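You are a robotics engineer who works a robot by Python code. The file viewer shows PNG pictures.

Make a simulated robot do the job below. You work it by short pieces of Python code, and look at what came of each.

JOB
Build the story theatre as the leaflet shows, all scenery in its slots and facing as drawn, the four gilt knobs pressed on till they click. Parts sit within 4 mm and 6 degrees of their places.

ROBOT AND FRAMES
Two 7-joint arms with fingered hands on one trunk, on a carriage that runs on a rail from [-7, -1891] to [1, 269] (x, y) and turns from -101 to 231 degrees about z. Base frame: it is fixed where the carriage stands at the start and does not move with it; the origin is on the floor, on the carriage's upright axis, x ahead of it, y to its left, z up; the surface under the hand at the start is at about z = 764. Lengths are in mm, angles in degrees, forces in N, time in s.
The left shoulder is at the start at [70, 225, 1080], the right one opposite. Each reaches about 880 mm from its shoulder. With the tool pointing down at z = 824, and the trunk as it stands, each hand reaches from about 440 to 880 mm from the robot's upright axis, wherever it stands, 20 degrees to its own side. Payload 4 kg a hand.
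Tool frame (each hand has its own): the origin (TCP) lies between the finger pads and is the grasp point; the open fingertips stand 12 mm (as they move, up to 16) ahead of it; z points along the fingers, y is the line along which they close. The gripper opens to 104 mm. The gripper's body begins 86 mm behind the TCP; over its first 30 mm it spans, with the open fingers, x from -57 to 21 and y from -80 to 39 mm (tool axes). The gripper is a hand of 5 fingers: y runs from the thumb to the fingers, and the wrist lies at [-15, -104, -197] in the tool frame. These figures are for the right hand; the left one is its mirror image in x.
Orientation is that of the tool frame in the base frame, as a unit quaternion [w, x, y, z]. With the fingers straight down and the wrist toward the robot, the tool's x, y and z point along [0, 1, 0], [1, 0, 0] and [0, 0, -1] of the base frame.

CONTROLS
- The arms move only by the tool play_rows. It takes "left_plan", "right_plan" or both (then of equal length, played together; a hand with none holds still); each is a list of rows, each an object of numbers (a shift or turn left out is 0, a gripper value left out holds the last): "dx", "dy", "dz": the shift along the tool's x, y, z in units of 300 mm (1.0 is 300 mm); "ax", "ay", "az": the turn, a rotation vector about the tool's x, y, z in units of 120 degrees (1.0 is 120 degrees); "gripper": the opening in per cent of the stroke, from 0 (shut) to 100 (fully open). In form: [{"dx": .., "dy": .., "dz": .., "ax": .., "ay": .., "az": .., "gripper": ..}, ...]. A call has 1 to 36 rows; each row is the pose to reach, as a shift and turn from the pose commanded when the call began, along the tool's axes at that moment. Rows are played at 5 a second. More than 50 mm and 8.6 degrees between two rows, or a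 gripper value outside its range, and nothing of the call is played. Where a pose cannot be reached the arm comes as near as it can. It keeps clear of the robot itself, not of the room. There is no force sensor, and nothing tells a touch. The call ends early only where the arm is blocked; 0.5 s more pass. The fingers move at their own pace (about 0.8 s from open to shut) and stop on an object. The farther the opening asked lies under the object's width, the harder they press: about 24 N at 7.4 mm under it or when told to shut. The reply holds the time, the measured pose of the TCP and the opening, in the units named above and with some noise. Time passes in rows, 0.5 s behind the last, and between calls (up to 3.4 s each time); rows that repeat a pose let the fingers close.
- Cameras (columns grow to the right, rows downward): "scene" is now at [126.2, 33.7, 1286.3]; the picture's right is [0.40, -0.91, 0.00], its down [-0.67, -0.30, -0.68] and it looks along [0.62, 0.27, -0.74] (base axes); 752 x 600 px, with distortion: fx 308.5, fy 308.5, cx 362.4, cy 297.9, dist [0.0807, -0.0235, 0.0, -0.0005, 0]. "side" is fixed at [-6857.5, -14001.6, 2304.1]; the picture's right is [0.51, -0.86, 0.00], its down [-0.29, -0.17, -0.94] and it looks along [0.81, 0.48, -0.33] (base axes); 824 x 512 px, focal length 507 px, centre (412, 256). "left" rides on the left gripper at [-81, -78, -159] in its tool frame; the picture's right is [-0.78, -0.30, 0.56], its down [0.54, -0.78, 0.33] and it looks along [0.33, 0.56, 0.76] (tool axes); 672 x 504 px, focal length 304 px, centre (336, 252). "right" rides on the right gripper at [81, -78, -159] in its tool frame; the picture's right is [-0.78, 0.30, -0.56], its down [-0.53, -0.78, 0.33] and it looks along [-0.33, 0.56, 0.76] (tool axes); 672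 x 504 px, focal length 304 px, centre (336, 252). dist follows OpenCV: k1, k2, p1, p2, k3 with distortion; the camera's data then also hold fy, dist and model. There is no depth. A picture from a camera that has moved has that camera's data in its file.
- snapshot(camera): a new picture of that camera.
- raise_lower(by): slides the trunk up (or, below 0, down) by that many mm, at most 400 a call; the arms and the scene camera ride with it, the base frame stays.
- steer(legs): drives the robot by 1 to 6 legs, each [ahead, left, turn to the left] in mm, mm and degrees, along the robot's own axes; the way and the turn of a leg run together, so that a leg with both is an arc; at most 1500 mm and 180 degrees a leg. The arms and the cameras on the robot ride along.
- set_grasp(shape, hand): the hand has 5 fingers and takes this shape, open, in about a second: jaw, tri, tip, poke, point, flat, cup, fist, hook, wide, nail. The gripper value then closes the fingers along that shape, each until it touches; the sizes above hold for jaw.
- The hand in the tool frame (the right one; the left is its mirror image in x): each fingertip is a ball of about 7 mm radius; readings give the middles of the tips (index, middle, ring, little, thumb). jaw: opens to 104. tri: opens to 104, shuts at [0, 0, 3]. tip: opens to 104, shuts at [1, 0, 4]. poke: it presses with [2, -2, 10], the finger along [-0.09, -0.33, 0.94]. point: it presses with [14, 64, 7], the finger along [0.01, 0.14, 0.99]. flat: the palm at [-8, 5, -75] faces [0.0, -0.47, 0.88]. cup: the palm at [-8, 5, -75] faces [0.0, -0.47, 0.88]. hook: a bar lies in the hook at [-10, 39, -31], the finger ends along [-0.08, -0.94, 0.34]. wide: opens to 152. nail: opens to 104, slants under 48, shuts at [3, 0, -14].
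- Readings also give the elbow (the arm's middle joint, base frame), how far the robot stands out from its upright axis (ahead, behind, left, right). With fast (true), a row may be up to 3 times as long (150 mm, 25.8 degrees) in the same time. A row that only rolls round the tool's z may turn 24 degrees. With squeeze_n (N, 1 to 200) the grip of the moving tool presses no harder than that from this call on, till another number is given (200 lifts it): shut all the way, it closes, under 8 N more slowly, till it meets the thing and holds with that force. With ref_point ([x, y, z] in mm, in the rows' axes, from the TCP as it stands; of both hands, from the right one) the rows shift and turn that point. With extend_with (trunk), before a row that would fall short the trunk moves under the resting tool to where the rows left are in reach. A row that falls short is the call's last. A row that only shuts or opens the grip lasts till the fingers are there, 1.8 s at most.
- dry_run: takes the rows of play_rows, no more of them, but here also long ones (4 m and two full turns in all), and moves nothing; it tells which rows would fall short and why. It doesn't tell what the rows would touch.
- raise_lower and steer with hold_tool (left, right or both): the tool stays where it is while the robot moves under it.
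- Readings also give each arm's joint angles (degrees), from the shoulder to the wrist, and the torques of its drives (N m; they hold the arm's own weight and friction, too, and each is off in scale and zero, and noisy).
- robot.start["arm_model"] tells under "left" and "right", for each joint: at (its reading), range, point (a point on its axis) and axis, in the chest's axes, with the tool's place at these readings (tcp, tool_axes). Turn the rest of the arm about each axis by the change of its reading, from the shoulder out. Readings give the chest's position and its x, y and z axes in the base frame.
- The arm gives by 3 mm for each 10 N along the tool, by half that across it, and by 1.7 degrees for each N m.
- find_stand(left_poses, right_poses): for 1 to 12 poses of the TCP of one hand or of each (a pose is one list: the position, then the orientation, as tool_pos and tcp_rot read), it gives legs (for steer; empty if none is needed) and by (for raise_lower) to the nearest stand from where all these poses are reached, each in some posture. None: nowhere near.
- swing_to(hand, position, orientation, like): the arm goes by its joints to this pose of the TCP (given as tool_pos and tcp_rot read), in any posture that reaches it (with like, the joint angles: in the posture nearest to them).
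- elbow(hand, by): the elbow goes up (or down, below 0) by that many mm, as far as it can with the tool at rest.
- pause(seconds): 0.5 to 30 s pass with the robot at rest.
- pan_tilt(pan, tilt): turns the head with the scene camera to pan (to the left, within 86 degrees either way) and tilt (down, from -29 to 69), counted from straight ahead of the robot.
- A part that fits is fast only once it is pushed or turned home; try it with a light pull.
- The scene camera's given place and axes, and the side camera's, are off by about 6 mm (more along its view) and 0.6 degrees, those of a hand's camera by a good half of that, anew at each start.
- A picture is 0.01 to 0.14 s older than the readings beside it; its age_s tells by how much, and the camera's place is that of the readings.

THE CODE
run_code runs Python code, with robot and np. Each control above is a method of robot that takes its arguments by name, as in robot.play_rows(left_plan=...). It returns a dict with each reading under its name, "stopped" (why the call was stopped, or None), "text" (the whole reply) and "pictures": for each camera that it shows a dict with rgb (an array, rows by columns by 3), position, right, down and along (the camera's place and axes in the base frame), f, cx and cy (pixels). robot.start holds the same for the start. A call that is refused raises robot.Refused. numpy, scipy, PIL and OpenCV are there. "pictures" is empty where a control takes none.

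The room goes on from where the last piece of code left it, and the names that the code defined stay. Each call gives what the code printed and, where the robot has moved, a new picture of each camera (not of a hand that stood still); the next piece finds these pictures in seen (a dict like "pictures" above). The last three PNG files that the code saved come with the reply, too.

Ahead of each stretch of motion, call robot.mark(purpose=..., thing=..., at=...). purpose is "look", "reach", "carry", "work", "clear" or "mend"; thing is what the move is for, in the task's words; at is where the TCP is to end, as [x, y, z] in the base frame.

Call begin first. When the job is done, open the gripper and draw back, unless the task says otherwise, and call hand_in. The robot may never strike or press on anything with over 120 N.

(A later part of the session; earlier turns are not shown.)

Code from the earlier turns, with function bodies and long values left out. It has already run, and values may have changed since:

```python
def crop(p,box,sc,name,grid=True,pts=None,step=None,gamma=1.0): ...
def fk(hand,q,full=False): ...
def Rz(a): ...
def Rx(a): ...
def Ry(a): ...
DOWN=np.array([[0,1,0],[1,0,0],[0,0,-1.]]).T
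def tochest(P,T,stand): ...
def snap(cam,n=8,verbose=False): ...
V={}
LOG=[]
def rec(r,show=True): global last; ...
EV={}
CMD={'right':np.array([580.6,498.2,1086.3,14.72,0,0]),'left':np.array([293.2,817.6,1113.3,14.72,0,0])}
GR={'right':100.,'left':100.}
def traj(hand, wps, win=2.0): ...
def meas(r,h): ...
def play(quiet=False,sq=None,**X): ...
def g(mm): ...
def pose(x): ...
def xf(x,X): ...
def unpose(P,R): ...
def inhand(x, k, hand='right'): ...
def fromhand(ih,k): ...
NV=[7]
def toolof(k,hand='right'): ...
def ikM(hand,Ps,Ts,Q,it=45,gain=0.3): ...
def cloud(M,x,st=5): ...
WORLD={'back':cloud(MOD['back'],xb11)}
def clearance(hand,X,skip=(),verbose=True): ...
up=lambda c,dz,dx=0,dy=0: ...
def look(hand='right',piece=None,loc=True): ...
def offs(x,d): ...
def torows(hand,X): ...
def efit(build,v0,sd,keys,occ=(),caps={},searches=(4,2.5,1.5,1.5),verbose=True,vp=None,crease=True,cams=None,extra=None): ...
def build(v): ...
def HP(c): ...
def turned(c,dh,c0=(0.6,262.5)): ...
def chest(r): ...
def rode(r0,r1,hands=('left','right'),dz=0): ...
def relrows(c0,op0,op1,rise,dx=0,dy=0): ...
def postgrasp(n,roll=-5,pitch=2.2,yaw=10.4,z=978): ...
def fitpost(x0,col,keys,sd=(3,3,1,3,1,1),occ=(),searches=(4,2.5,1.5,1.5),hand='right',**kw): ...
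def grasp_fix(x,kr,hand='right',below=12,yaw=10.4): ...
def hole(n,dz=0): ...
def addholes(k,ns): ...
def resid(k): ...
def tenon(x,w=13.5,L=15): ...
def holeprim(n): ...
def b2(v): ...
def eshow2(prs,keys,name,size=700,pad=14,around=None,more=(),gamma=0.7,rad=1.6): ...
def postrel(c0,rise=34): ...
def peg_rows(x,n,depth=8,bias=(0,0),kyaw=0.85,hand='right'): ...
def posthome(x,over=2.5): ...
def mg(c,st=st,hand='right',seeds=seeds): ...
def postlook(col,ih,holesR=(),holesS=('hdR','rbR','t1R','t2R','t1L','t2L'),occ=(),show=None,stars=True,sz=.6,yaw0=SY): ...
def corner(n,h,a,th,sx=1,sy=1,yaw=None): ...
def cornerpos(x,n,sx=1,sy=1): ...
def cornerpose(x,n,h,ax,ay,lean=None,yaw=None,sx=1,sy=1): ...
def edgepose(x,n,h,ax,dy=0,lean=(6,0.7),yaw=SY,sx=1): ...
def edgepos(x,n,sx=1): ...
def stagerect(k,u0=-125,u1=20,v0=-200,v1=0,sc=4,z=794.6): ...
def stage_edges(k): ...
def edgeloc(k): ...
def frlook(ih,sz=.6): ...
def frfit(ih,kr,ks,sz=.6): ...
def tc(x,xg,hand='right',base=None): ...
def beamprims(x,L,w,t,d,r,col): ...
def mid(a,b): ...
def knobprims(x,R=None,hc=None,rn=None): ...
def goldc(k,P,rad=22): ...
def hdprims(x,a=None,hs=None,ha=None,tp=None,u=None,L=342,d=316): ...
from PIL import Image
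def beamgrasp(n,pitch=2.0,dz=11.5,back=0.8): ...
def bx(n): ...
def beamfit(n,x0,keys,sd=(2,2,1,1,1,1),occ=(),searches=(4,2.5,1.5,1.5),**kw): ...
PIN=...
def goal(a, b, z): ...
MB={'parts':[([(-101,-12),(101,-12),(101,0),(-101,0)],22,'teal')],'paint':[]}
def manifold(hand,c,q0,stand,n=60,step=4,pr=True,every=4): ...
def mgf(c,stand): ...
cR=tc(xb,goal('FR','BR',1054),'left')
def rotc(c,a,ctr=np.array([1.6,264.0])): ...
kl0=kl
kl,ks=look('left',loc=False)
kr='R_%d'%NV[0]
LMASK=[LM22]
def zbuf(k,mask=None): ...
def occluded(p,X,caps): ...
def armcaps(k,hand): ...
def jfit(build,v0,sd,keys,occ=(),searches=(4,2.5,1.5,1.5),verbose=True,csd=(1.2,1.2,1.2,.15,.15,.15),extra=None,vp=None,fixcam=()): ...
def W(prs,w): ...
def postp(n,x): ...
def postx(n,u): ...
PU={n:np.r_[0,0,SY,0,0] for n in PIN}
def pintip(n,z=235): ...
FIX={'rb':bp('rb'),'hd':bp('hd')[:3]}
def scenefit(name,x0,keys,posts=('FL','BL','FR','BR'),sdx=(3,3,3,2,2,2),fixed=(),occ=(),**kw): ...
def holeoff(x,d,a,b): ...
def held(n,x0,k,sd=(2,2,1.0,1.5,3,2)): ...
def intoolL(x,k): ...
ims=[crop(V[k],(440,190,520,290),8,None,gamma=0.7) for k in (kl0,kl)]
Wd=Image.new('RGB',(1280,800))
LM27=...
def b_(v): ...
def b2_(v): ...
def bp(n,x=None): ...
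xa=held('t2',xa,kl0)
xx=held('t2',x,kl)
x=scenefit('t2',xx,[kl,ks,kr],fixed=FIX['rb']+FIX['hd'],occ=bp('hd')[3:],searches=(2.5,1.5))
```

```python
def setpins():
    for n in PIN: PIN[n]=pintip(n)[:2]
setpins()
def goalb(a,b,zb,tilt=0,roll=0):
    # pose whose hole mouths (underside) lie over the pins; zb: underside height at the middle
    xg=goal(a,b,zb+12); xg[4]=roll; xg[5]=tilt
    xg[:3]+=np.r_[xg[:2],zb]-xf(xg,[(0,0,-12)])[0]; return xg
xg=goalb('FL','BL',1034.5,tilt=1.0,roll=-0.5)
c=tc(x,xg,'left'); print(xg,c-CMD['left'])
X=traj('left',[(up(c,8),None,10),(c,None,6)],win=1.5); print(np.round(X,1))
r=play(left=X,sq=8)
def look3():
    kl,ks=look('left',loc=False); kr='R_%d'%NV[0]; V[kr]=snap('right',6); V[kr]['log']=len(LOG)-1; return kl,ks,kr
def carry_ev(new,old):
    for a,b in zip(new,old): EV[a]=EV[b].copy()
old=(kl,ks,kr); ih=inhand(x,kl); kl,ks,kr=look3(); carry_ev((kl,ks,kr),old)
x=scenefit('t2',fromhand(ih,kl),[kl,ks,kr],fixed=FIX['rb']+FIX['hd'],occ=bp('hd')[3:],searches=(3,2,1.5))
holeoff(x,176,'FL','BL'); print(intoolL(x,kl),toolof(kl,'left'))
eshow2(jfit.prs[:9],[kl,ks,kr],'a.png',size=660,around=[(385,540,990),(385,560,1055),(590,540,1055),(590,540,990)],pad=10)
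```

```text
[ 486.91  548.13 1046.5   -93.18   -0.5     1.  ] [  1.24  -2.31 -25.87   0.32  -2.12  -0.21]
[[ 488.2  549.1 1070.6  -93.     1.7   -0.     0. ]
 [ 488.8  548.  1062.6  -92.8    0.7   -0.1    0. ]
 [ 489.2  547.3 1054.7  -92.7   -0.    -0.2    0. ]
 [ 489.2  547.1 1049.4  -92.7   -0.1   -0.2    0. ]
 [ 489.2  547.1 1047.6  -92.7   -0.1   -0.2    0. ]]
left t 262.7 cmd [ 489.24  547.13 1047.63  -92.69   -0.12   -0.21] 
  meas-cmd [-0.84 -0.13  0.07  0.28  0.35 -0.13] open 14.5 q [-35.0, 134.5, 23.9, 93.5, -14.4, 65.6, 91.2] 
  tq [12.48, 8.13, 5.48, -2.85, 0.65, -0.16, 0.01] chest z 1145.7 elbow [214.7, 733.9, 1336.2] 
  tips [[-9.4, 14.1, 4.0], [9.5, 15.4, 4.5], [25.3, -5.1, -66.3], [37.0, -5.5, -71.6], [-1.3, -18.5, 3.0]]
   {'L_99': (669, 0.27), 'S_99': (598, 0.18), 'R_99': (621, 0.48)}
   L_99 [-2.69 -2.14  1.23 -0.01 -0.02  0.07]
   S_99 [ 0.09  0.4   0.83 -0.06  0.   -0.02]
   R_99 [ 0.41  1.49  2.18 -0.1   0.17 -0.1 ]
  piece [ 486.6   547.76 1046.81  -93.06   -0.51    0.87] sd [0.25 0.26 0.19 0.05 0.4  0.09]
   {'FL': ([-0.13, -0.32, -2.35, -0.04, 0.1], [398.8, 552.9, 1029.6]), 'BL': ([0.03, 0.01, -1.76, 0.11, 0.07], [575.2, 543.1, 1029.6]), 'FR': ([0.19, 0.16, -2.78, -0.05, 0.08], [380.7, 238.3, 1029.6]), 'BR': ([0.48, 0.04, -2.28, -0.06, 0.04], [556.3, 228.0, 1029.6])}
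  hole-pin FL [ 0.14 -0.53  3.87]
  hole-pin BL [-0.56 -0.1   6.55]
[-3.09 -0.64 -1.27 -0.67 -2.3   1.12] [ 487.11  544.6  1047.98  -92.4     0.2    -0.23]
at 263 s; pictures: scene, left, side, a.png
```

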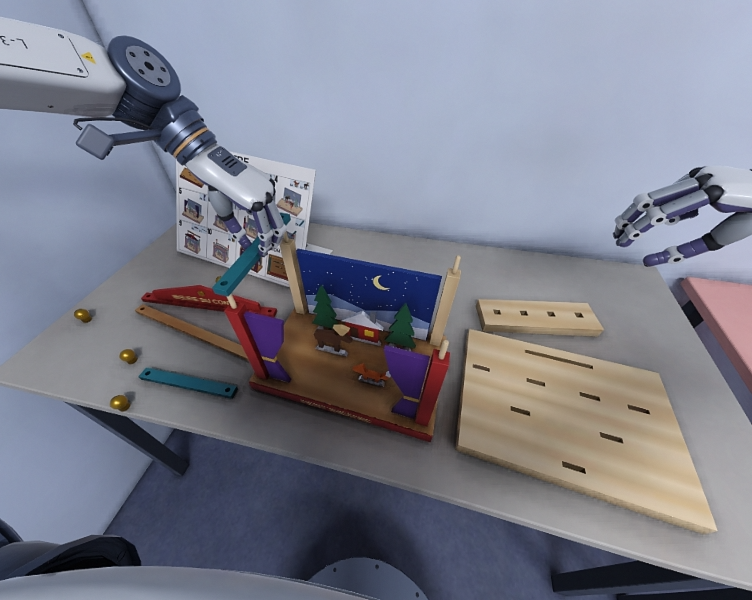

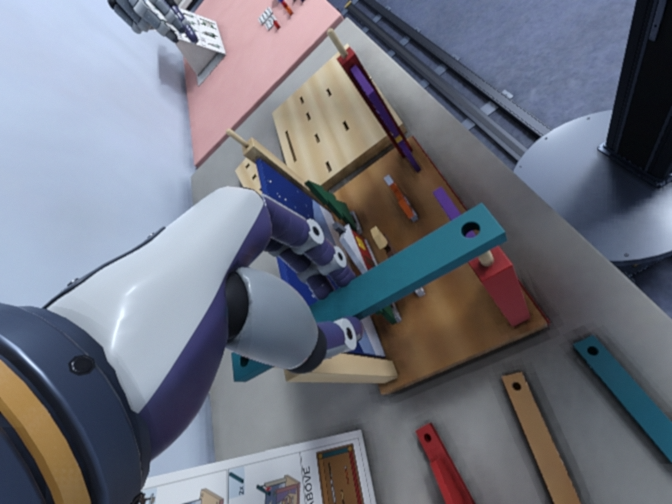

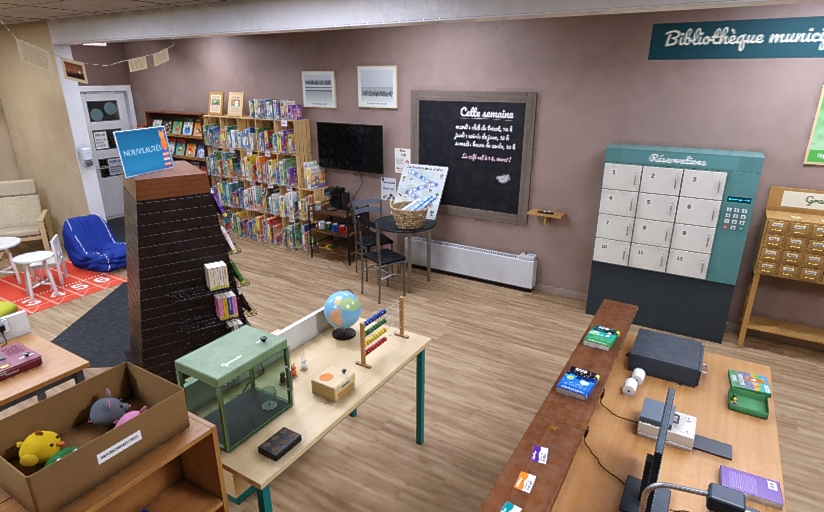

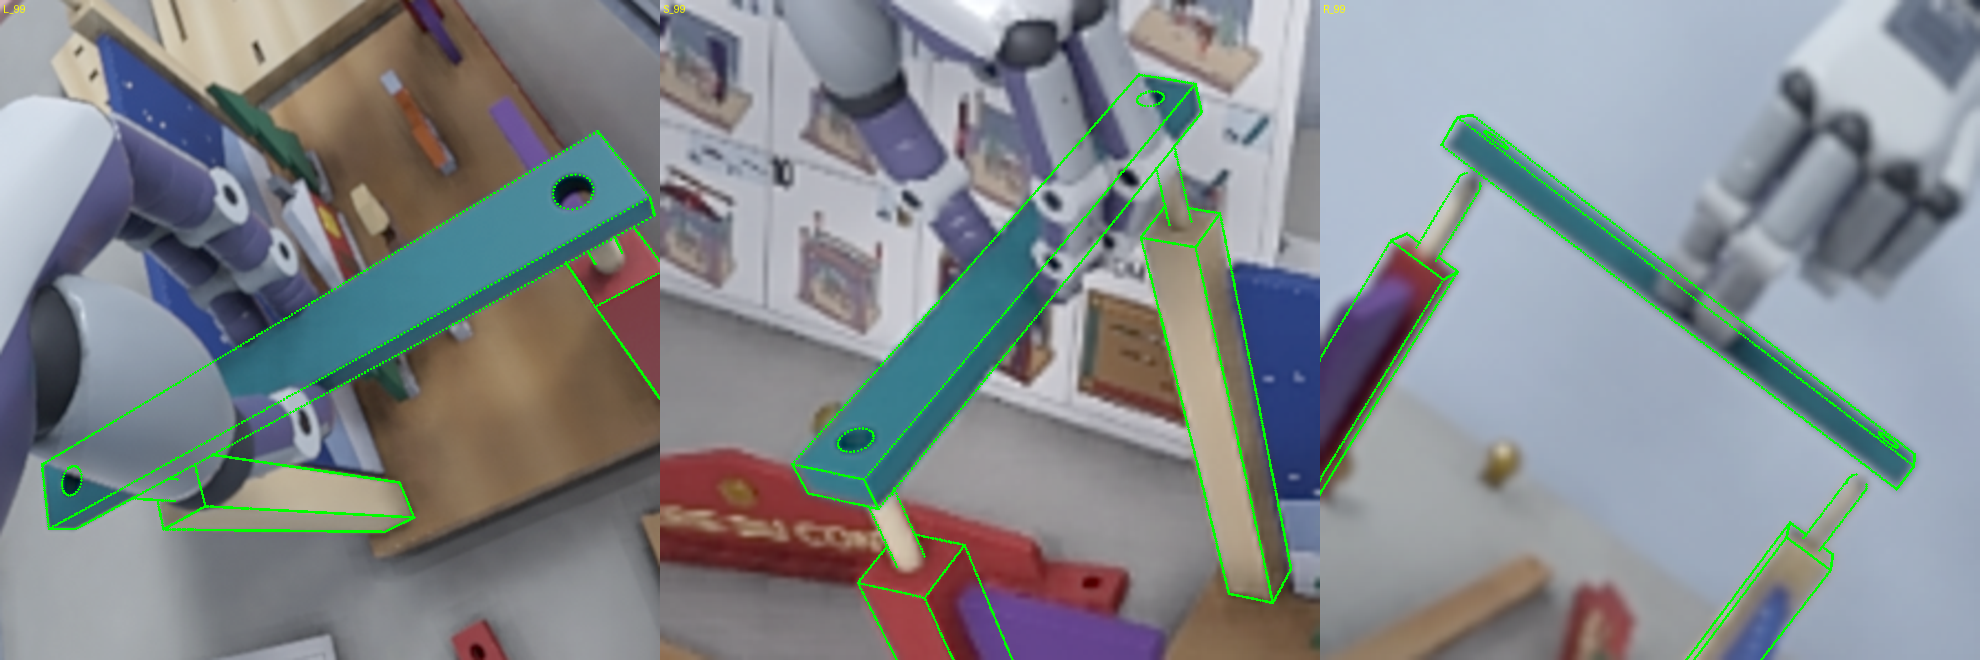

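```python
setpins()
xg=goalb('FL','BL',1022.5,tilt=0.4,roll=0)
c=tc(x,xg,'left'); print(c-CMD['left'])
X=traj('left',[(c,None,3.5)],win=1.2)
r=play(left=X,sq=8)
def refit(name,a,b,d,fixed=(),occ=(),show=True,around=None,posts=('FL','BL','FR','BR'),n=None,searches=(3,2,1.5)):
    global kl,ks,kr,x
    old=(kl,ks,kr); ih=inhand(x,kl); kl,ks,kr=look3(); carry_ev((kl,ks,kr),old)
    x=scenefit(name,fromhand(ih,kl),[kl,ks,kr],fixed=fixed,occ=occ,searches=searches,posts=posts)
    holeoff(x,d,a,b); print(intoolL(x,kl),toolof(kl,'left'))
    if show: showb(name,a,b)
def showb(name,a,b,keys=None):
    ar=[np.r_[PIN[n]+[dx,dx],z] for n in (a,b) for dx in(-14,14) for z in (990,x[2]+8)]
    eshow2(bp(name,x)+postp(a,postx(a,PU[a]))+postp(b,postx(b,PU[b])),keys or [kl,ks,kr],'a.png',size=660,around=ar,pad=10,rad=1.0)
refit('t2','FL','BL',176,fixed=FIX['rb']+FIX['hd'],occ=bp('hd')[3:])
```

```text
[  0.31   0.19 -12.34  -0.12  -0.51  -0.47]
left t 263.8 cmd [ 489.55  547.32 1035.3   -92.81   -0.63   -0.67] 
  meas-cmd [ 0.25  1.58  0.7  -0.17  0.29  0.32] open 14.5 q [-36.4, 134.8, 23.8, 93.6, -14.8, 64.6, 90.2] 
  tq [13.15, 7.22, 6.1, -2.9, 0.51, -0.15, 0.05] chest z 1145.7 elbow [219.2, 732.5, 1333.9] 
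  tips [[-9.4, 14.1, 4.0], [9.5, 15.4, 4.5], [25.3, -5.1, -66.3], [37.0, -5.5, -71.6], [-1.3, -18.5, 3.0]]
   {'L_100': (659, 0.26), 'S_100': (586, 0.19), 'R_100': (607, 0.42)}
   L_100 [-2.18 -1.25  1.28 -0.02  0.02  0.09]
   S_100 [ 0.08  0.42  0.8  -0.07 -0.01 -0.01]
   R_100 [ 0.28  1.06  2.17 -0.06  0.21 -0.15]
  piece [ 487.59  547.84 1034.78  -93.49    0.04    0.55] sd [0.25 0.25 0.18 0.05 0.42 0.09]
   {'FL': ([0.11, -0.18, -1.5, -0.03, 0.23], [399.1, 552.4, 1029.6]), 'BL': ([0.07, -0.0, -1.7, 0.03, 0.03], [574.9, 543.2, 1029.6]), 'FR': ([0.17, 0.2, -2.34, -0.03, 0.05], [380.7, 238.5, 1029.6]), 'BR': ([0.52, 0.13, -2.23, -0.02, 0.06], [556.5, 228.1, 1029.6])}
  hole-pin FL [ 0.82  0.77 -7.66]
  hole-pin BL [ 0.61 -0.73 -5.97]
[-3.1  -0.65 -1.23 -0.66 -2.24  0.93] [ 488.09  544.67 1035.89  -92.85   -0.29   -0.36]
at 264 s; pictures: scene, left, side, a.png
```

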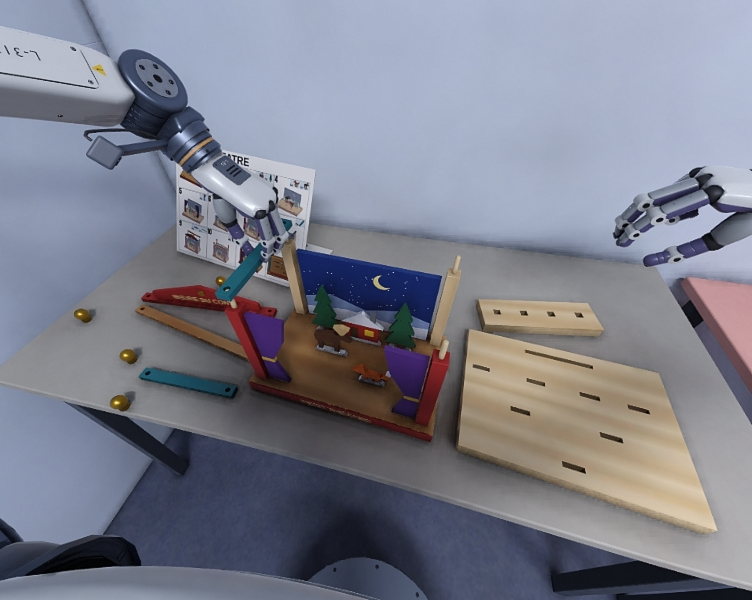

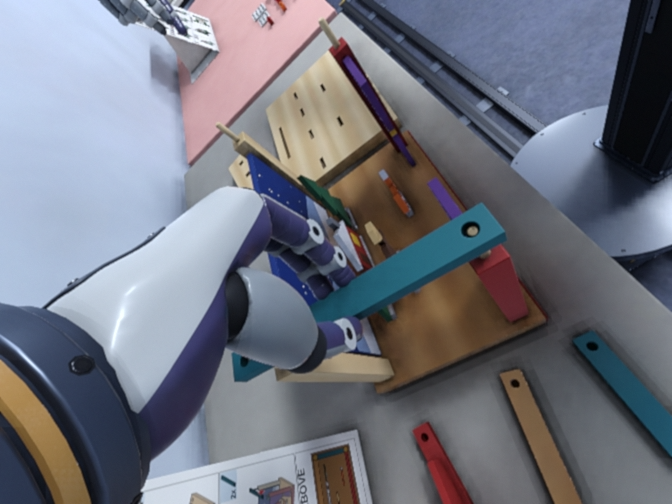

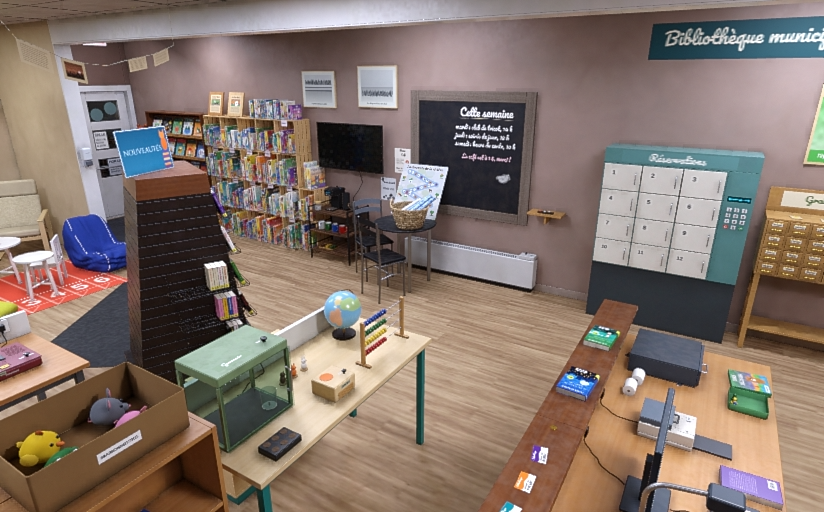

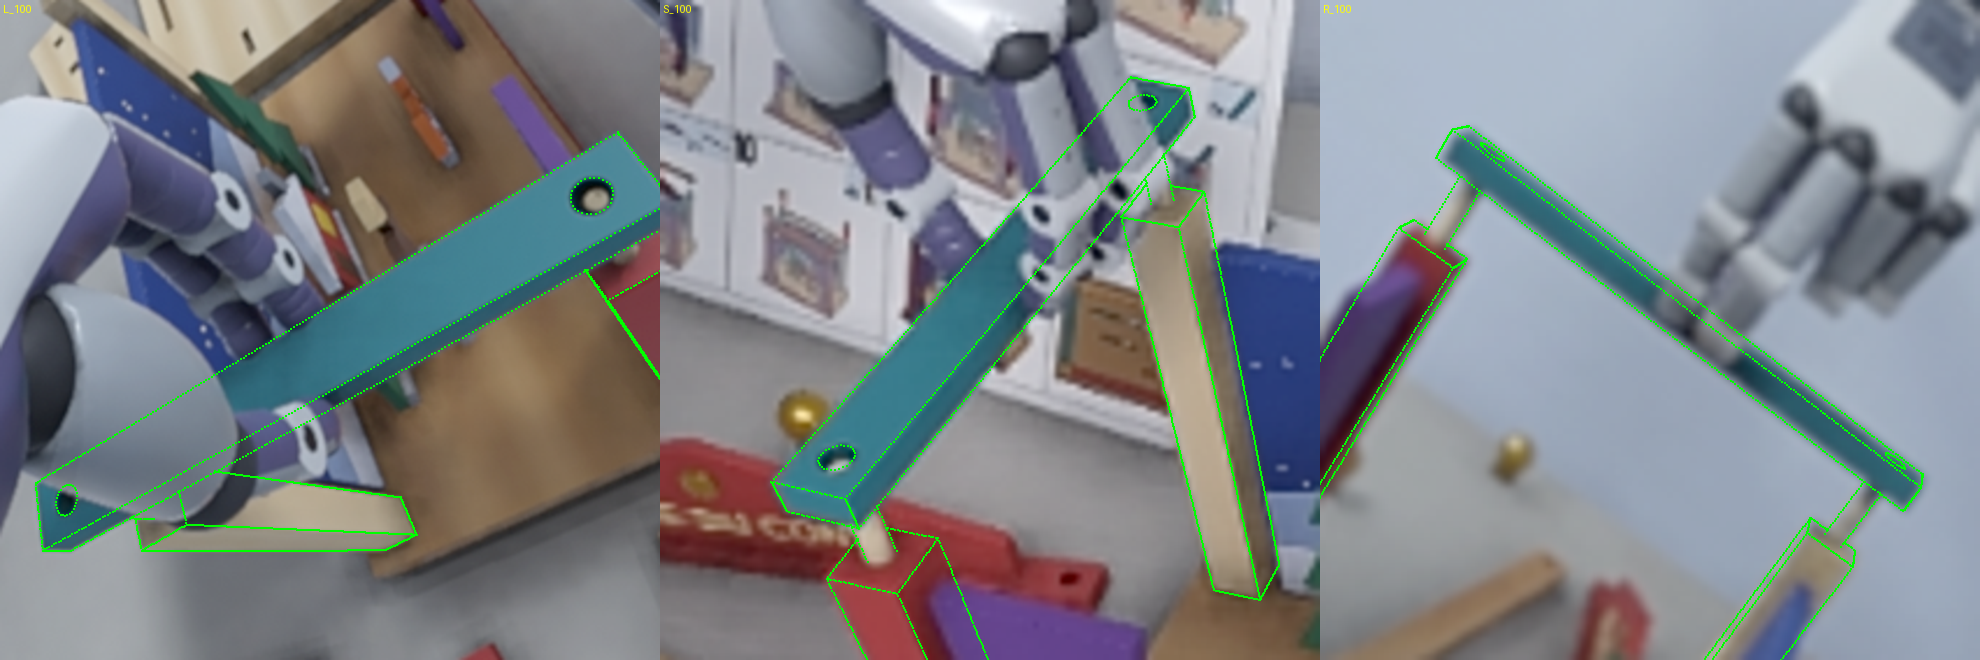

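```python
xg=np.r_[487.1,548.0,1006.2,-93.3,0,0]
c=tc(x,xg,'left'); print(c-CMD['left'])
X=traj('left',[(up(c,4),None,7),(c,None,3)],win=1.2)
r=play(left=X,sq=8)
refit('t2','FL','BL',176,fixed=FIX['rb']+FIX['hd'],occ=bp('hd')[3:],searches=(2.5,1.5))
```

```text
[ -0.48   0.16 -28.6    0.18   0.04  -0.55]
left t 265.5 cmd [ 489.07  547.48 1006.7   -92.63   -0.59   -1.22] 
  meas-cmd [-0.77 -0.28  2.2   0.22  0.49  0.53] open 14.5 q [-39.1, 134.4, 23.2, 94.7, -15.1, 61.4, 88.8] 
  tq [12.28, 7.67, 5.19, -2.41, 0.44, -0.21, 0.02] chest z 1145.7 elbow [225.8, 735.4, 1325.1] 
  tips [[-9.4, 14.1, 4.0], [9.5, 15.4, 4.5], [25.3, -5.1, -66.3], [37.0, -5.5, -71.6], [-1.3, -18.5, 3.0]]
   {'L_101': (635, 0.26), 'S_101': (569, 0.19), 'R_101': (604, 0.45)}
   L_101 [-4.05 -1.64  1.11 -0.02  0.05  0.16]
   S_101 [ 0.29  0.28  0.74 -0.06  0.01  0.  ]
   R_101 [ 0.86  1.06  2.41 -0.1   0.23 -0.1 ]
  piece [ 486.72  548.08 1006.77  -93.01   -0.59   -0.15] sd [0.23 0.23 0.19 0.06 0.45 0.11]
   {'FL': ([0.15, -0.26, -1.46, -0.12, 0.16], [398.7, 552.7, 1029.6]), 'BL': ([0.11, -0.05, -2.44, 0.26, 0.06], [575.9, 543.0, 1029.6]), 'FR': ([-0.04, 0.31, -1.78, 0.06, 0.08], [380.9, 238.5, 1029.6]), 'BR': ([0.61, 0.17, -2.01, 0.01, 0.04], [556.7, 228.2, 1029.6])}
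  hole-pin FL [  0.08  -0.09 -34.6 ]
  hole-pin BL [ -1.33   0.32 -35.05]
[-3.27 -0.7  -0.99 -0.72 -2.7   0.68] [ 487.3   544.76 1007.64  -92.34   -0.12   -0.8 ]
at 266 s; pictures: scene, left, side, a.png
```

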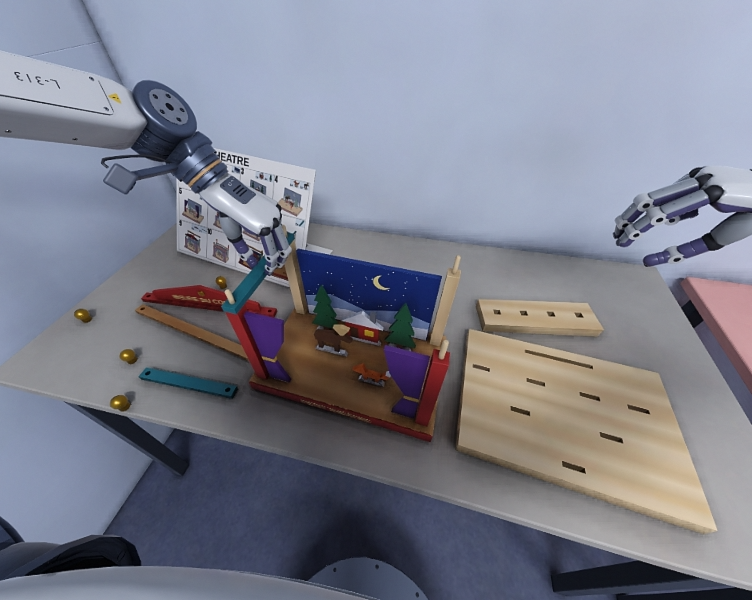

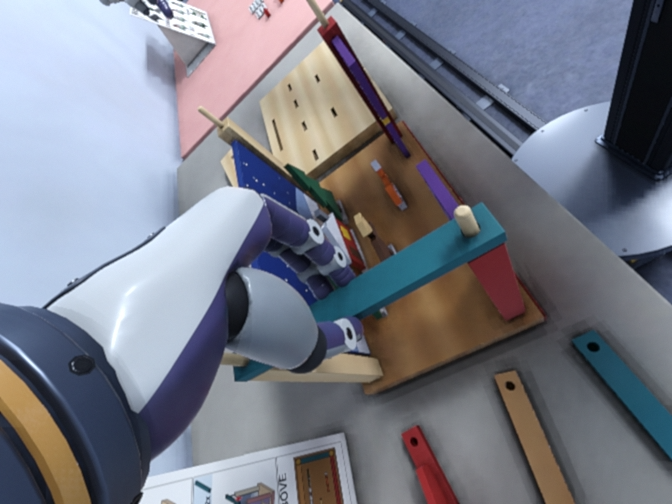

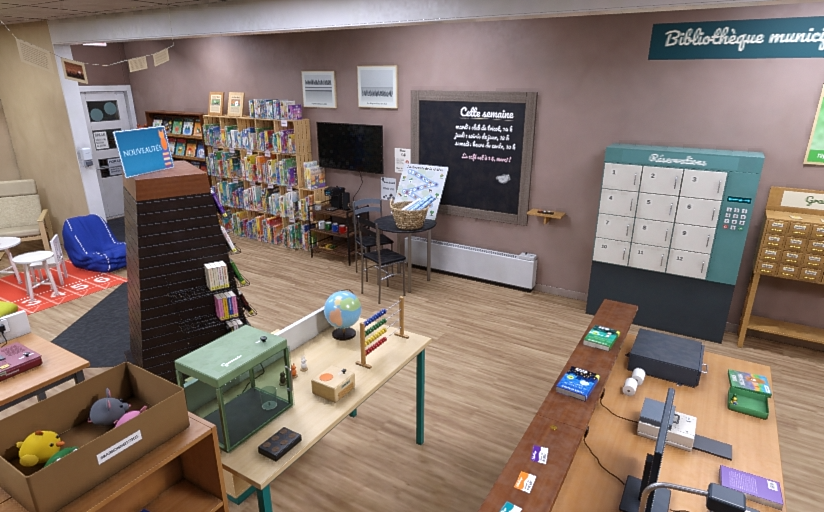

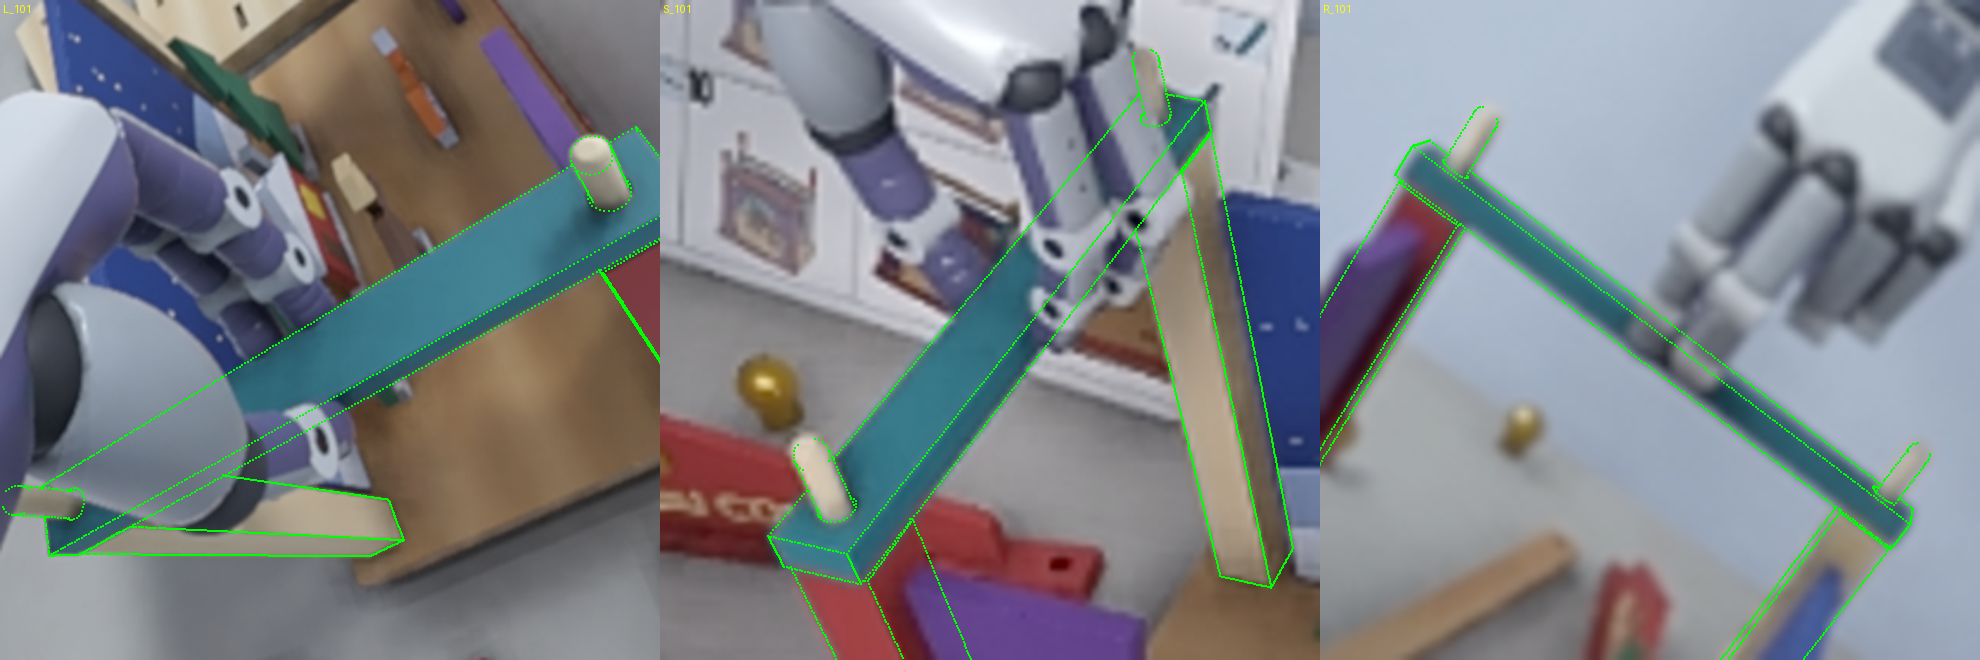

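```python
st=(265.5,1.6,1145.7)
def ikw(c,q0,stand=None):
    P,T=tochest(*HP(c),stand or st); Q,err,m,pts=ikM('left',P[None],T[None],np.array([q0],float),it=60,gain=0.0); return Q[0],err[0],m[0]
def fkw(q,stand=None):
    s=stand or st; P,T,pts,ax=fk('left',q,True); R=Rz(s[1]); o=np.array([0,s[0],s[2]]); return R@P+o,R@T,pts@R.T+o
qn=np.array(last['left_joint angles'])
def simswing(A,B,like):
    qa=qn.copy()
    for f_ in np.linspace(0,1,8)[1:]: qa,e,m=ikw(CMD['left']+(A-CMD['left'])*f_,qa)
    qb,e,m=ikw(B,like); print('qa',np.round(qa),'qb',np.round(qb),round(e,1),round(m))
    for f_ in np.linspace(0,1,9):
        P,T,pts=fkw(qa+(qb-qa)*f_); L=B[:3]-A[:3]; t=np.clip((P-A[:3])@L/(L@L),0,1)
        print('  ',np.round(P),'z',np.round(T[:,2],2),'dev',round(np.linalg.norm(P-A[:3]-t*L)),'elb',np.round(pts[3]))
G1=beamgrasp('t1')
simswing(np.array([420,690,1080,-60,2,0.]),up(G1,150),[40,70,-40,110,60,-60,15])
simswing(np.array([380,730,1000,-20,2,0.]),up(G1,100),[40,70,-40,110,60,-60,15])
simswing(np.array([380,730,1000,-20,2,0.]),up(G1,100),[0,75,0,110,60,-60,15])
for c_ in (up(G1,24),cR,up(cR,-47)):
    print(np.round(c_)); manifold('left',c_,[20,60,-20,110,50,-60,15] if c_[2]<900 else [80,30,-70,70,120,-90,-70],st,n=70,every=7)
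```

```text
qa [  5. 121. -11. 100. -23.  63. 109.] qb [ 27. 121. -53. 134.  63. -22.  47.] 0.0 10
   [ 420.  690. 1080.] z [ 0.02 -0.03 -1.  ] dev 0 elb [  60.  786. 1318.]
   [ 440.  664. 1081.] z [ 0.16 -0.15 -0.97] dev 33 elb [  51.  786. 1317.]
   [ 458.  651. 1083.] z [ 0.3  -0.23 -0.93] dev 54 elb [  43.  787. 1315.]
   [ 472.  651. 1080.] z [ 0.4  -0.24 -0.89] dev 65 elb [  34.  787. 1313.]
   [ 478.  663. 1067.] z [ 0.46 -0.2  -0.87] dev 66 elb [  26.  788. 1311.]
   [ 473.  680. 1044.] z [ 0.46 -0.13 -0.88] dev 64 elb [  17.  788. 1308.]
   [ 453.  697. 1009.] z [ 0.39 -0.06 -0.92] dev 56 elb [   9.  789. 1304.]
   [416. 707. 968.] z [ 0.24 -0.01 -0.97] dev 37 elb [   0.  789. 1301.]
   [362. 705. 926.] z [ 0.03  0.   -1.  ] dev 0 elb [  -8.  789. 1296.]
qa [ 15. 133. -42. 120. -19.  24. 125.] qb [ 26. 114. -59. 132.  44. -23.  60.] 0.0 12
   [ 380.  730. 1000.] z [ 0.03 -0.01 -1.  ] dev 0 elb [  12.  748. 1365.]
   [393. 722. 994.] z [ 0.12 -0.05 -0.99] dev 16 elb [   9.  757. 1353.]
   [404. 719. 987.] z [ 0.2  -0.07 -0.98] dev 27 elb [   7.  766. 1341.]
   [410. 719. 977.] z [ 0.25 -0.07 -0.97] dev 34 elb [   6.  774. 1328.]
   [412. 720. 963.] z [ 0.26 -0.05 -0.96] dev 37 elb [   5.  782. 1315.]
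   [408. 721. 946.] z [ 0.25 -0.03 -0.97] dev 35 elb [   5.  789. 1302.]
   [398. 720. 924.] z [ 0.21 -0.01 -0.98] dev 30 elb [   6.  796. 1289.]
   [383. 715. 901.] z [ 0.13 -0.   -0.99] dev 18 elb [   7.  802. 1275.]
   [362. 705. 876.] z [ 0.03  0.   -1.  ] dev 0 elb [   9.  808. 1262.]
qa [ 15. 133. -42. 120. -19.  24. 125.] qb [-37.  51.  42. 132.  58. -70.  12.] 0.0 12
   [ 380.  730. 1000.] z [ 0.03 -0.01 -1.  ] dev 0 elb [  12.  748. 1365.]
   [449. 667. 994.] z [ 0.25 -0.09 -0.97] dev 93 elb [  45.  783. 1323.]
   [497. 623. 998.] z [ 0.42 -0.15 -0.9 ] dev 159 elb [  69.  809. 1271.]
   [ 526.  604. 1002.] z [ 0.53 -0.14 -0.84] dev 192 elb [  79.  826. 1214.]
   [536. 611. 997.] z [ 0.56 -0.09 -0.82] dev 196 elb [  76.  833. 1155.]
   [525. 634. 977.] z [ 0.52 -0.03 -0.85] dev 174 elb [  60.  830. 1098.]
   [492. 663. 945.] z [ 0.4   0.02 -0.92] dev 132 elb [  32.  817. 1047.]
   [436. 688. 909.] z [ 0.23  0.03 -0.97] dev 73 elb [  -7.  794. 1005.]
   [362. 705. 876.] z [ 0.03  0.   -1.  ] dev 0 elb [-53. 763. 975.]
[362. 705. 800.   0.   2.   0.]
[  87   -9  119  127  -37  -93 -129] 14 [ 402.  465. 1116.]
[  72  -15  107  127  -28 -102 -115] 8 [ 380.  429. 1036.]
[  57  -18   94  127  -17 -108 -100] 5 [340. 413. 963.]
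[  42  -18   81  127   -5 -111  -85] 4 [287. 415. 901.]
[  27  -14   69  127    7 -111  -68] 4 [224. 434. 851.]
[  13   -7   58  127   19 -107  -52] 8 [154. 469. 818.]
[   1    3   48  127   30 -100  -36] 15 [ 80. 523. 807.]
[-12  15  40 127  39 -89 -21] 17 [ 11. 591. 824.]
[-23  29  34 127  46 -76  -7] 17 [-41. 665. 872.]
[-35  44  32 127  49 -62   6] 17 [-66. 734. 944.]
[-52  60  34 127  49 -47  22] 14 [ -60.  790. 1035.]
[-70  70  43 127  45 -38  35] -4 [ -39.  813. 1096.]
[ 470.  233. 1056.  -93.    2.    0.]
[  55  -13  -16   98   56 -124  -30] -9 [348. 420. 973.]
[  60    0  -28   98   72 -112  -22] 3 [368. 490. 992.]
[ 68  11 -42  98  85 -97 -19] 18 [ 380.  554. 1035.]
[ 79  20 -58  98  96 -83 -19] 32 [ 382.  602. 1095.]
[ 93  26 -77  98 110 -68 -23] 46 [ 374.  630. 1169.]
[106  27 -94  98 123 -57 -29] 41 [ 360.  635. 1233.]
[ 118   24 -109   98  138  -48  -39] 26 [ 343.  624. 1290.]
[ 128   20 -122   98  156  -42  -51] 8 [ 323.  601. 1338.]
[ 470.  233. 1008.  -93.    2.    0.]
[  48  -14  -15  100   49 -124  -36] -9 [321. 410. 939.]
[  52   -2  -27  100   65 -112  -28] 3 [344. 481. 953.]
[ 60  10 -40 100  78 -98 -23] 17 [362. 547. 992.]
[ 71  19 -55 100  90 -83 -21] 32 [ 373.  598. 1049.]
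[ 83  25 -72 100 101 -70 -23] 44 [ 374.  628. 1115.]
[ 99  27 -91 100 115 -56 -28] 44 [ 368.  638. 1192.]
[ 111   25 -107  100  130  -46  -36] 34 [ 357.  629. 1253.]
[ 121   21 -120  100  147  -39  -48] 17 [ 343.  608. 1303.]
[ 129   16 -131  100  166  -35  -62] -2 [ 328.  580. 1342.]
at 266 s; pictures: none, as the robot has not moved
```

```python
WORLD['bL']=cloud(MB,x,6); XL=x.copy()
obs=np.vstack([WORLD[n] for n in ('pFL','pBL','bL')])[::3]
from scipy.spatial import cKDTree
OT=cKDTree(obs)
def track_q(path,q):
    for c_ in path: q,e,m=ikw(c_,q)
    return q,e,m
def swingeval(qa,qb):
    Pa=fkw(qa)[0];Pb=fkw(qb)[0];L=Pb-Pa;dev=0;cl=1e9;zmin=1e9;xmax=0
    for f_ in np.linspace(0,1,11):
        P,T,pts=fkw(qa+(qb-qa)*f_); t=np.clip((P-Pa)@L/(L@L),0,1); dev=max(dev,np.linalg.norm(P-Pa-t*L)); zmin=min(zmin,P[2]); xmax=max(xmax,P[0])
        H=np.array([P,P+T@[-81,-78,-165],P+T@[0,0,-90],pts[5],(pts[5]+pts[3])/2]); cl=min(cl,(OT.query(H)[0]-[30,28,50,55,55]).min())
    return round(dev),round(cl),round(zmin),round(xmax)
Ctop=up(CMD['left'],55)
res=[]
for A in ([456,720,900,0],[456,760,900,0],[480,760,900,0],[440,760,900,0],[420,760,900,0],[440,780,900,-20],[400,760,900,-20],[480,780,950,0]):
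    A=np.r_[A,2,0].astype(float); M=np.r_[450,690,1070,-70,2,0]
    qa,e,m=track_q([Ctop]+[Ctop+(M-Ctop)*f_ for f_ in np.linspace(0,1,4)[1:]]+[M+(A-M)*f_ for f_ in np.linspace(0,1,8)[1:]],qn)
    for B in (up(G1,70),up(G1,70,40,20)):
        out=[]
        for like in ([-45,52,33,127,49,-55,14],[-30,38,33,127,48,-68,0]):
            qb,e2,m2=ikw(B,like); out.append((np.round(qb).astype(int).tolist(),swingeval(qa,qb)))
        print(A[:4],np.round(qa).astype(int),np.round(B[:3]),out)
```

```text
[456. 720. 900.   0.] [-22 135 -23 118 -19  -7 148] [362. 705. 846.] [([-45, 55, 40, 131, 55, -60, 15], (86, -8, 846, 500)), ([-29, 41, 37, 131, 53, -75, 4], (77, 2, 846, 518))]
[456. 720. 900.   0.] [-22 135 -23 118 -19  -7 148] [402. 725. 846.] [([-38, 62, 34, 123, 57, -58, 16], (73, 6, 846, 514)), ([-21, 46, 31, 123, 53, -74, 4], (80, 21, 846, 532))]
[456. 760. 900.   0.] [-18 130 -26 112 -22  -1 145] [362. 705. 846.] [([-45, 55, 40, 131, 55, -60, 15], (107, 2, 846, 509)), ([-29, 41, 37, 131, 53, -75, 4], (97, 12, 846, 527))]
[456. 760. 900.   0.] [-18 130 -26 112 -22  -1 145] [402. 725. 846.] [([-38, 62, 34, 123, 57, -58, 16], (91, 23, 846, 522)), ([-21, 46, 31, 123, 53, -74, 4], (92, 35, 846, 539))]
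[480. 760. 900.   0.] [-23 130 -21 108 -20   0 146] [362. 705. 846.] [([-45, 55, 40, 131, 55, -60, 15], (90, 10, 846, 518)), ([-29, 41, 37, 131, 53, -75, 4], (76, 23, 846, 533))]
[480. 760. 900.   0.] [-23 130 -21 108 -20   0 146] [402. 725. 846.] [([-38, 62, 34, 123, 57, -58, 16], (72, 32, 846, 530)), ([-21, 46, 31, 123, 53, -74, 4], (71, 47, 846, 545))]
[440. 760. 900.   0.] [-15 129 -30 114 -23  -2 145] [362. 705. 846.] [([-45, 55, 40, 131, 55, -60, 15], (118, -1, 846, 504)), ([-29, 41, 37, 131, 53, -75, 4], (112, 4, 846, 523))]
[440. 760. 900.   0.] [-15 129 -30 114 -23  -2 145] [402. 725. 846.] [([-38, 62, 34, 123, 57, -58, 16], (103, 17, 846, 517)), ([-21, 46, 31, 123, 53, -74, 4], (106, 28, 846, 535))]
[420. 760. 900.   0.] [-10 129 -35 117 -24  -3 143] [362. 705. 846.] [([-45, 55, 40, 131, 55, -60, 15], (131, -1, 846, 497)), ([-29, 41, 37, 131, 53, -75, 4], (131, -3, 846, 517))]
[420. 760. 900.   0.] [-10 129 -35 117 -24  -3 143] [402. 725. 846.] [([-38, 62, 34, 123, 57, -58, 16], (115, 10, 846, 511)), ([-21, 46, 31, 123, 53, -74, 4], (124, 19, 846, 530))]
[440. 780. 900. -20.] [ -3 115 -31 103 -28  21 124] [362. 705. 846.] [([-45, 55, 40, 131, 55, -60, 15], (144, 21, 846, 536)), ([-29, 41, 37, 131, 53, -75, 4], (149, 23, 846, 555))]
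[440. 780. 900. -20.] [ -3 115 -31 103 -28  21 124] [402. 725. 846.] [([-38, 62, 34, 123, 57, -58, 16], (133, 40, 846, 546)), ([-21, 46, 31, 123, 53, -74, 4], (146, 46, 846, 566))]
[400. 760. 900. -20.] [  7 118 -43 112 -28  17 123] [362. 705. 846.] [([-45, 55, 40, 131, 55, -60, 15], (169, 7, 846, 520)), ([-29, 41, 37, 131, 53, -75, 4], (182, 0, 846, 543))]
[400. 760. 900. -20.] [  7 118 -43 112 -28  17 123] [402. 725. 846.] [([-38, 62, 34, 123, 57, -58, 16], (155, 17, 846, 534)), ([-21, 46, 31, 123, 53, -74, 4], (177, 21, 846, 557))]
[480. 780. 950.   0.] [-15 132 -24 106 -21   9 147] [362. 705. 846.] [([-45, 55, 40, 131, 55, -60, 15], (119, 14, 846, 534)), ([-29, 41, 37, 131, 53, -75, 4], (104, 28, 846, 549))]
[480. 780. 950.   0.] [-15 132 -24 106 -21   9 147] [402. 725. 846.] [([-38, 62, 34, 123, 57, -58, 16], (102, 37, 846, 546)), ([-21, 46, 31, 123, 53, -74, 4], (93, 51, 846, 561))]
at 266 s; pictures: none, as the robot has not moved
```

```python
res=[]
for ax_ in (470,500):
  for ay_ in (770,810):
    for az_ in (910,960):
      for yw in (0,15):
        A=np.array([ax_,ay_,az_,yw,2,0.]); M=np.r_[480,690,1070,-60,2,0]
        qa,e,m=track_q([Ctop]+[Ctop+(M-Ctop)*f_ for f_ in np.linspace(0,1,4)[1:]]+[M+(A-M)*f_ for f_ in np.linspace(0,1,8)[1:]],qn)
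        B=up(G1,105,45,50); qb,e2,m2=ikw(B,[-25,52,28,120,55,-70,10])
        print(A[:4],np.round(qa).astype(int),round(m),np.round(qb).astype(int),swingeval(qa,qb))
```

```text
[470. 770. 910.   0.] [-19 130 -24 109 -18   2 142] 17 [-25  55  37 119  62 -71   5] (91, 58, 881, 553)
[470. 770. 910.  15.] [-25 140 -25 113  -9  -9 155] 7 [-25  55  37 119  62 -71   5] (72, 45, 881, 533)
[470. 770. 960.   0.] [-12 134 -26 109 -18   8 145] 13 [-25  55  37 119  62 -71   5] (105, 63, 881, 565)
[470. 770. 960.  15.] [-19 145 -28 114 -10  -2 158] 2 [-25  55  37 119  62 -71   5] (92, 52, 881, 547)
[470. 810. 910.   0.] [-17 125 -26 102 -20   8 139] 22 [-25  55  37 119  62 -71   5] (103, 74, 881, 559)
[470. 810. 910.  15.] [-23 135 -27 107 -12  -4 152] 12 [-25  55  37 119  62 -71   5] (85, 62, 881, 539)
[470. 810. 960.   0.] [-11 130 -28 102 -19  14 142] 17 [-25  55  37 119  62 -71   5] (117, 77, 881, 571)
[470. 810. 960.  15.] [-17 140 -30 107 -12   2 155] 7 [-25  55  37 119  62 -71   5] (106, 66, 881, 552)
[500. 770. 910.   0.] [-26 131 -18 104 -16   4 143] 16 [-25  55  37 119  62 -71   5] (68, 71, 881, 561)
[500. 770. 910.  15.] [-30 142 -21 108  -7  -7 156] 5 [-25  55  37 119  62 -71   5] (51, 57, 881, 543)
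[500. 770. 960.   0.] [-19 135 -21 104 -16   9 146] 12 [-25  55  37 119  62 -71   5] (80, 77, 881, 573)
[500. 770. 960.  15.] [-23 146 -24 108  -8  -1 159] 1 [-25  55  37 119  62 -71   5] (69, 65, 881, 557)
[500. 810. 910.   0.] [-24 126 -19  97 -18   9 140] 21 [-25  55  37 119  62 -71   5] (76, 86, 881, 565)
[500. 810. 910.  15.] [-29 137 -22 102 -10  -2 154] 10 [-25  55  37 119  62 -71   5] (61, 74, 881, 547)
[500. 810. 960.   0.] [-18 130 -21  98 -17  15 143] 17 [-25  55  37 119  62 -71   5] (89, 86, 881, 577)
[500. 810. 960.  15.] [-23 141 -25 102 -11   4 156] 6 [-25  55  37 119  62 -71   5] (81, 76, 881, 561)
at 266 s; pictures: none, as the robot has not moved
```

```python
c0=CMD['left'].copy(); A=np.array([495,795,915,0,2,0.])
X0=np.array([np.r_[up(c0,1.0),g(36)]])
GR0=GR['left']; GR['left']=g(36)
X=np.vstack([X0,traj('left',[(up(c0,50),None,25),(np.r_[486,660,1068,-68,2,0],None,36),(A,None,36)],win=2.2)]); GR['left']=GR0
print(np.round(X,1)); print(clearance('left',X[3:],verbose=True) and '')
rr=robot.dry_run(left_plan=torows('left',X)); print(rr['text'])
if 'every row' in rr['text']:
    robot.mark(purpose='clear',thing='teal side beam',at=[float(v) for v in A[:3]])
    r=play(left=X,sq=8)
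```

```text
[[ 489.1  547.5 1007.7  -92.6   -0.6   -1.2   34.6]
 [ 489.1  547.5 1012.6  -92.6   -0.6   -1.2   34.6]
 [ 489.1  547.5 1029.1  -92.6   -0.6   -1.2   34.6]
 [ 488.8  555.6 1048.6  -90.8   -0.4   -1.1   34.6]
 [ 488.2  579.  1059.4  -85.7    0.1   -0.9   34.6]
 [ 487.3  613.8 1063.4  -78.1    0.9   -0.5   34.6]
 [ 486.6  646.1 1063.5  -70.3    1.6   -0.2   34.6]
 [ 486.8  670.  1054.6  -62.5    2.    -0.    34.6]
 [ 487.8  686.7 1037.8  -54.6    2.     0.    34.6]
 [ 488.8  702.4 1020.   -46.6    2.     0.    34.6]
 [ 489.9  718.1 1002.1  -38.7    2.     0.    34.6]
 [ 490.9  733.8  984.3  -30.8    2.     0.    34.6]
 [ 492.   749.6  966.5  -22.9    2.     0.    34.6]
 [ 493.   765.3  948.7  -15.     2.     0.    34.6]
 [ 494.1  780.8  931.1   -7.2    2.     0.    34.6]
 [ 494.8  791.3  919.2   -1.9    2.     0.    34.6]
 [ 495.   795.   915.     0.     2.     0.    34.6]]
clearance (mm,row,part): {'bL': (28.9, 0, 2)}

every row is in reach
left fingertips at the last pose, as now bent (base frame): [[508.0, 785.0, 911.0], [509.0, 803.0, 911.0], [487.0, 819.0, 980.0], [487.0, 831.0, 985.0], [476.0, 793.0, 911.0]]
left t 270.2 cmd [495. 795. 915.   0.   2.   0.] 
  meas-cmd [ 0.1  -0.6  -1.1   0.01  0.19 -0.41] open 34.6 q [-23.0, 127.7, -20.3, 100.8, -12.3, 7.1, 136.2] 
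  tq [9.5, 14.04, 4.41, -2.99, 0.03, -0.57, 0.13] chest z 1146.0 elbow [154.3, 769.3, 1326.4] 
  tips [[-8.1, 25.0, 4.1], [8.4, 25.5, 3.8], [25.1, -6.9, -56.4], [36.4, -8.6, -62.7], [0.1, -25.9, 3.7]]
at 270 s; pictures: scene, left, side
```

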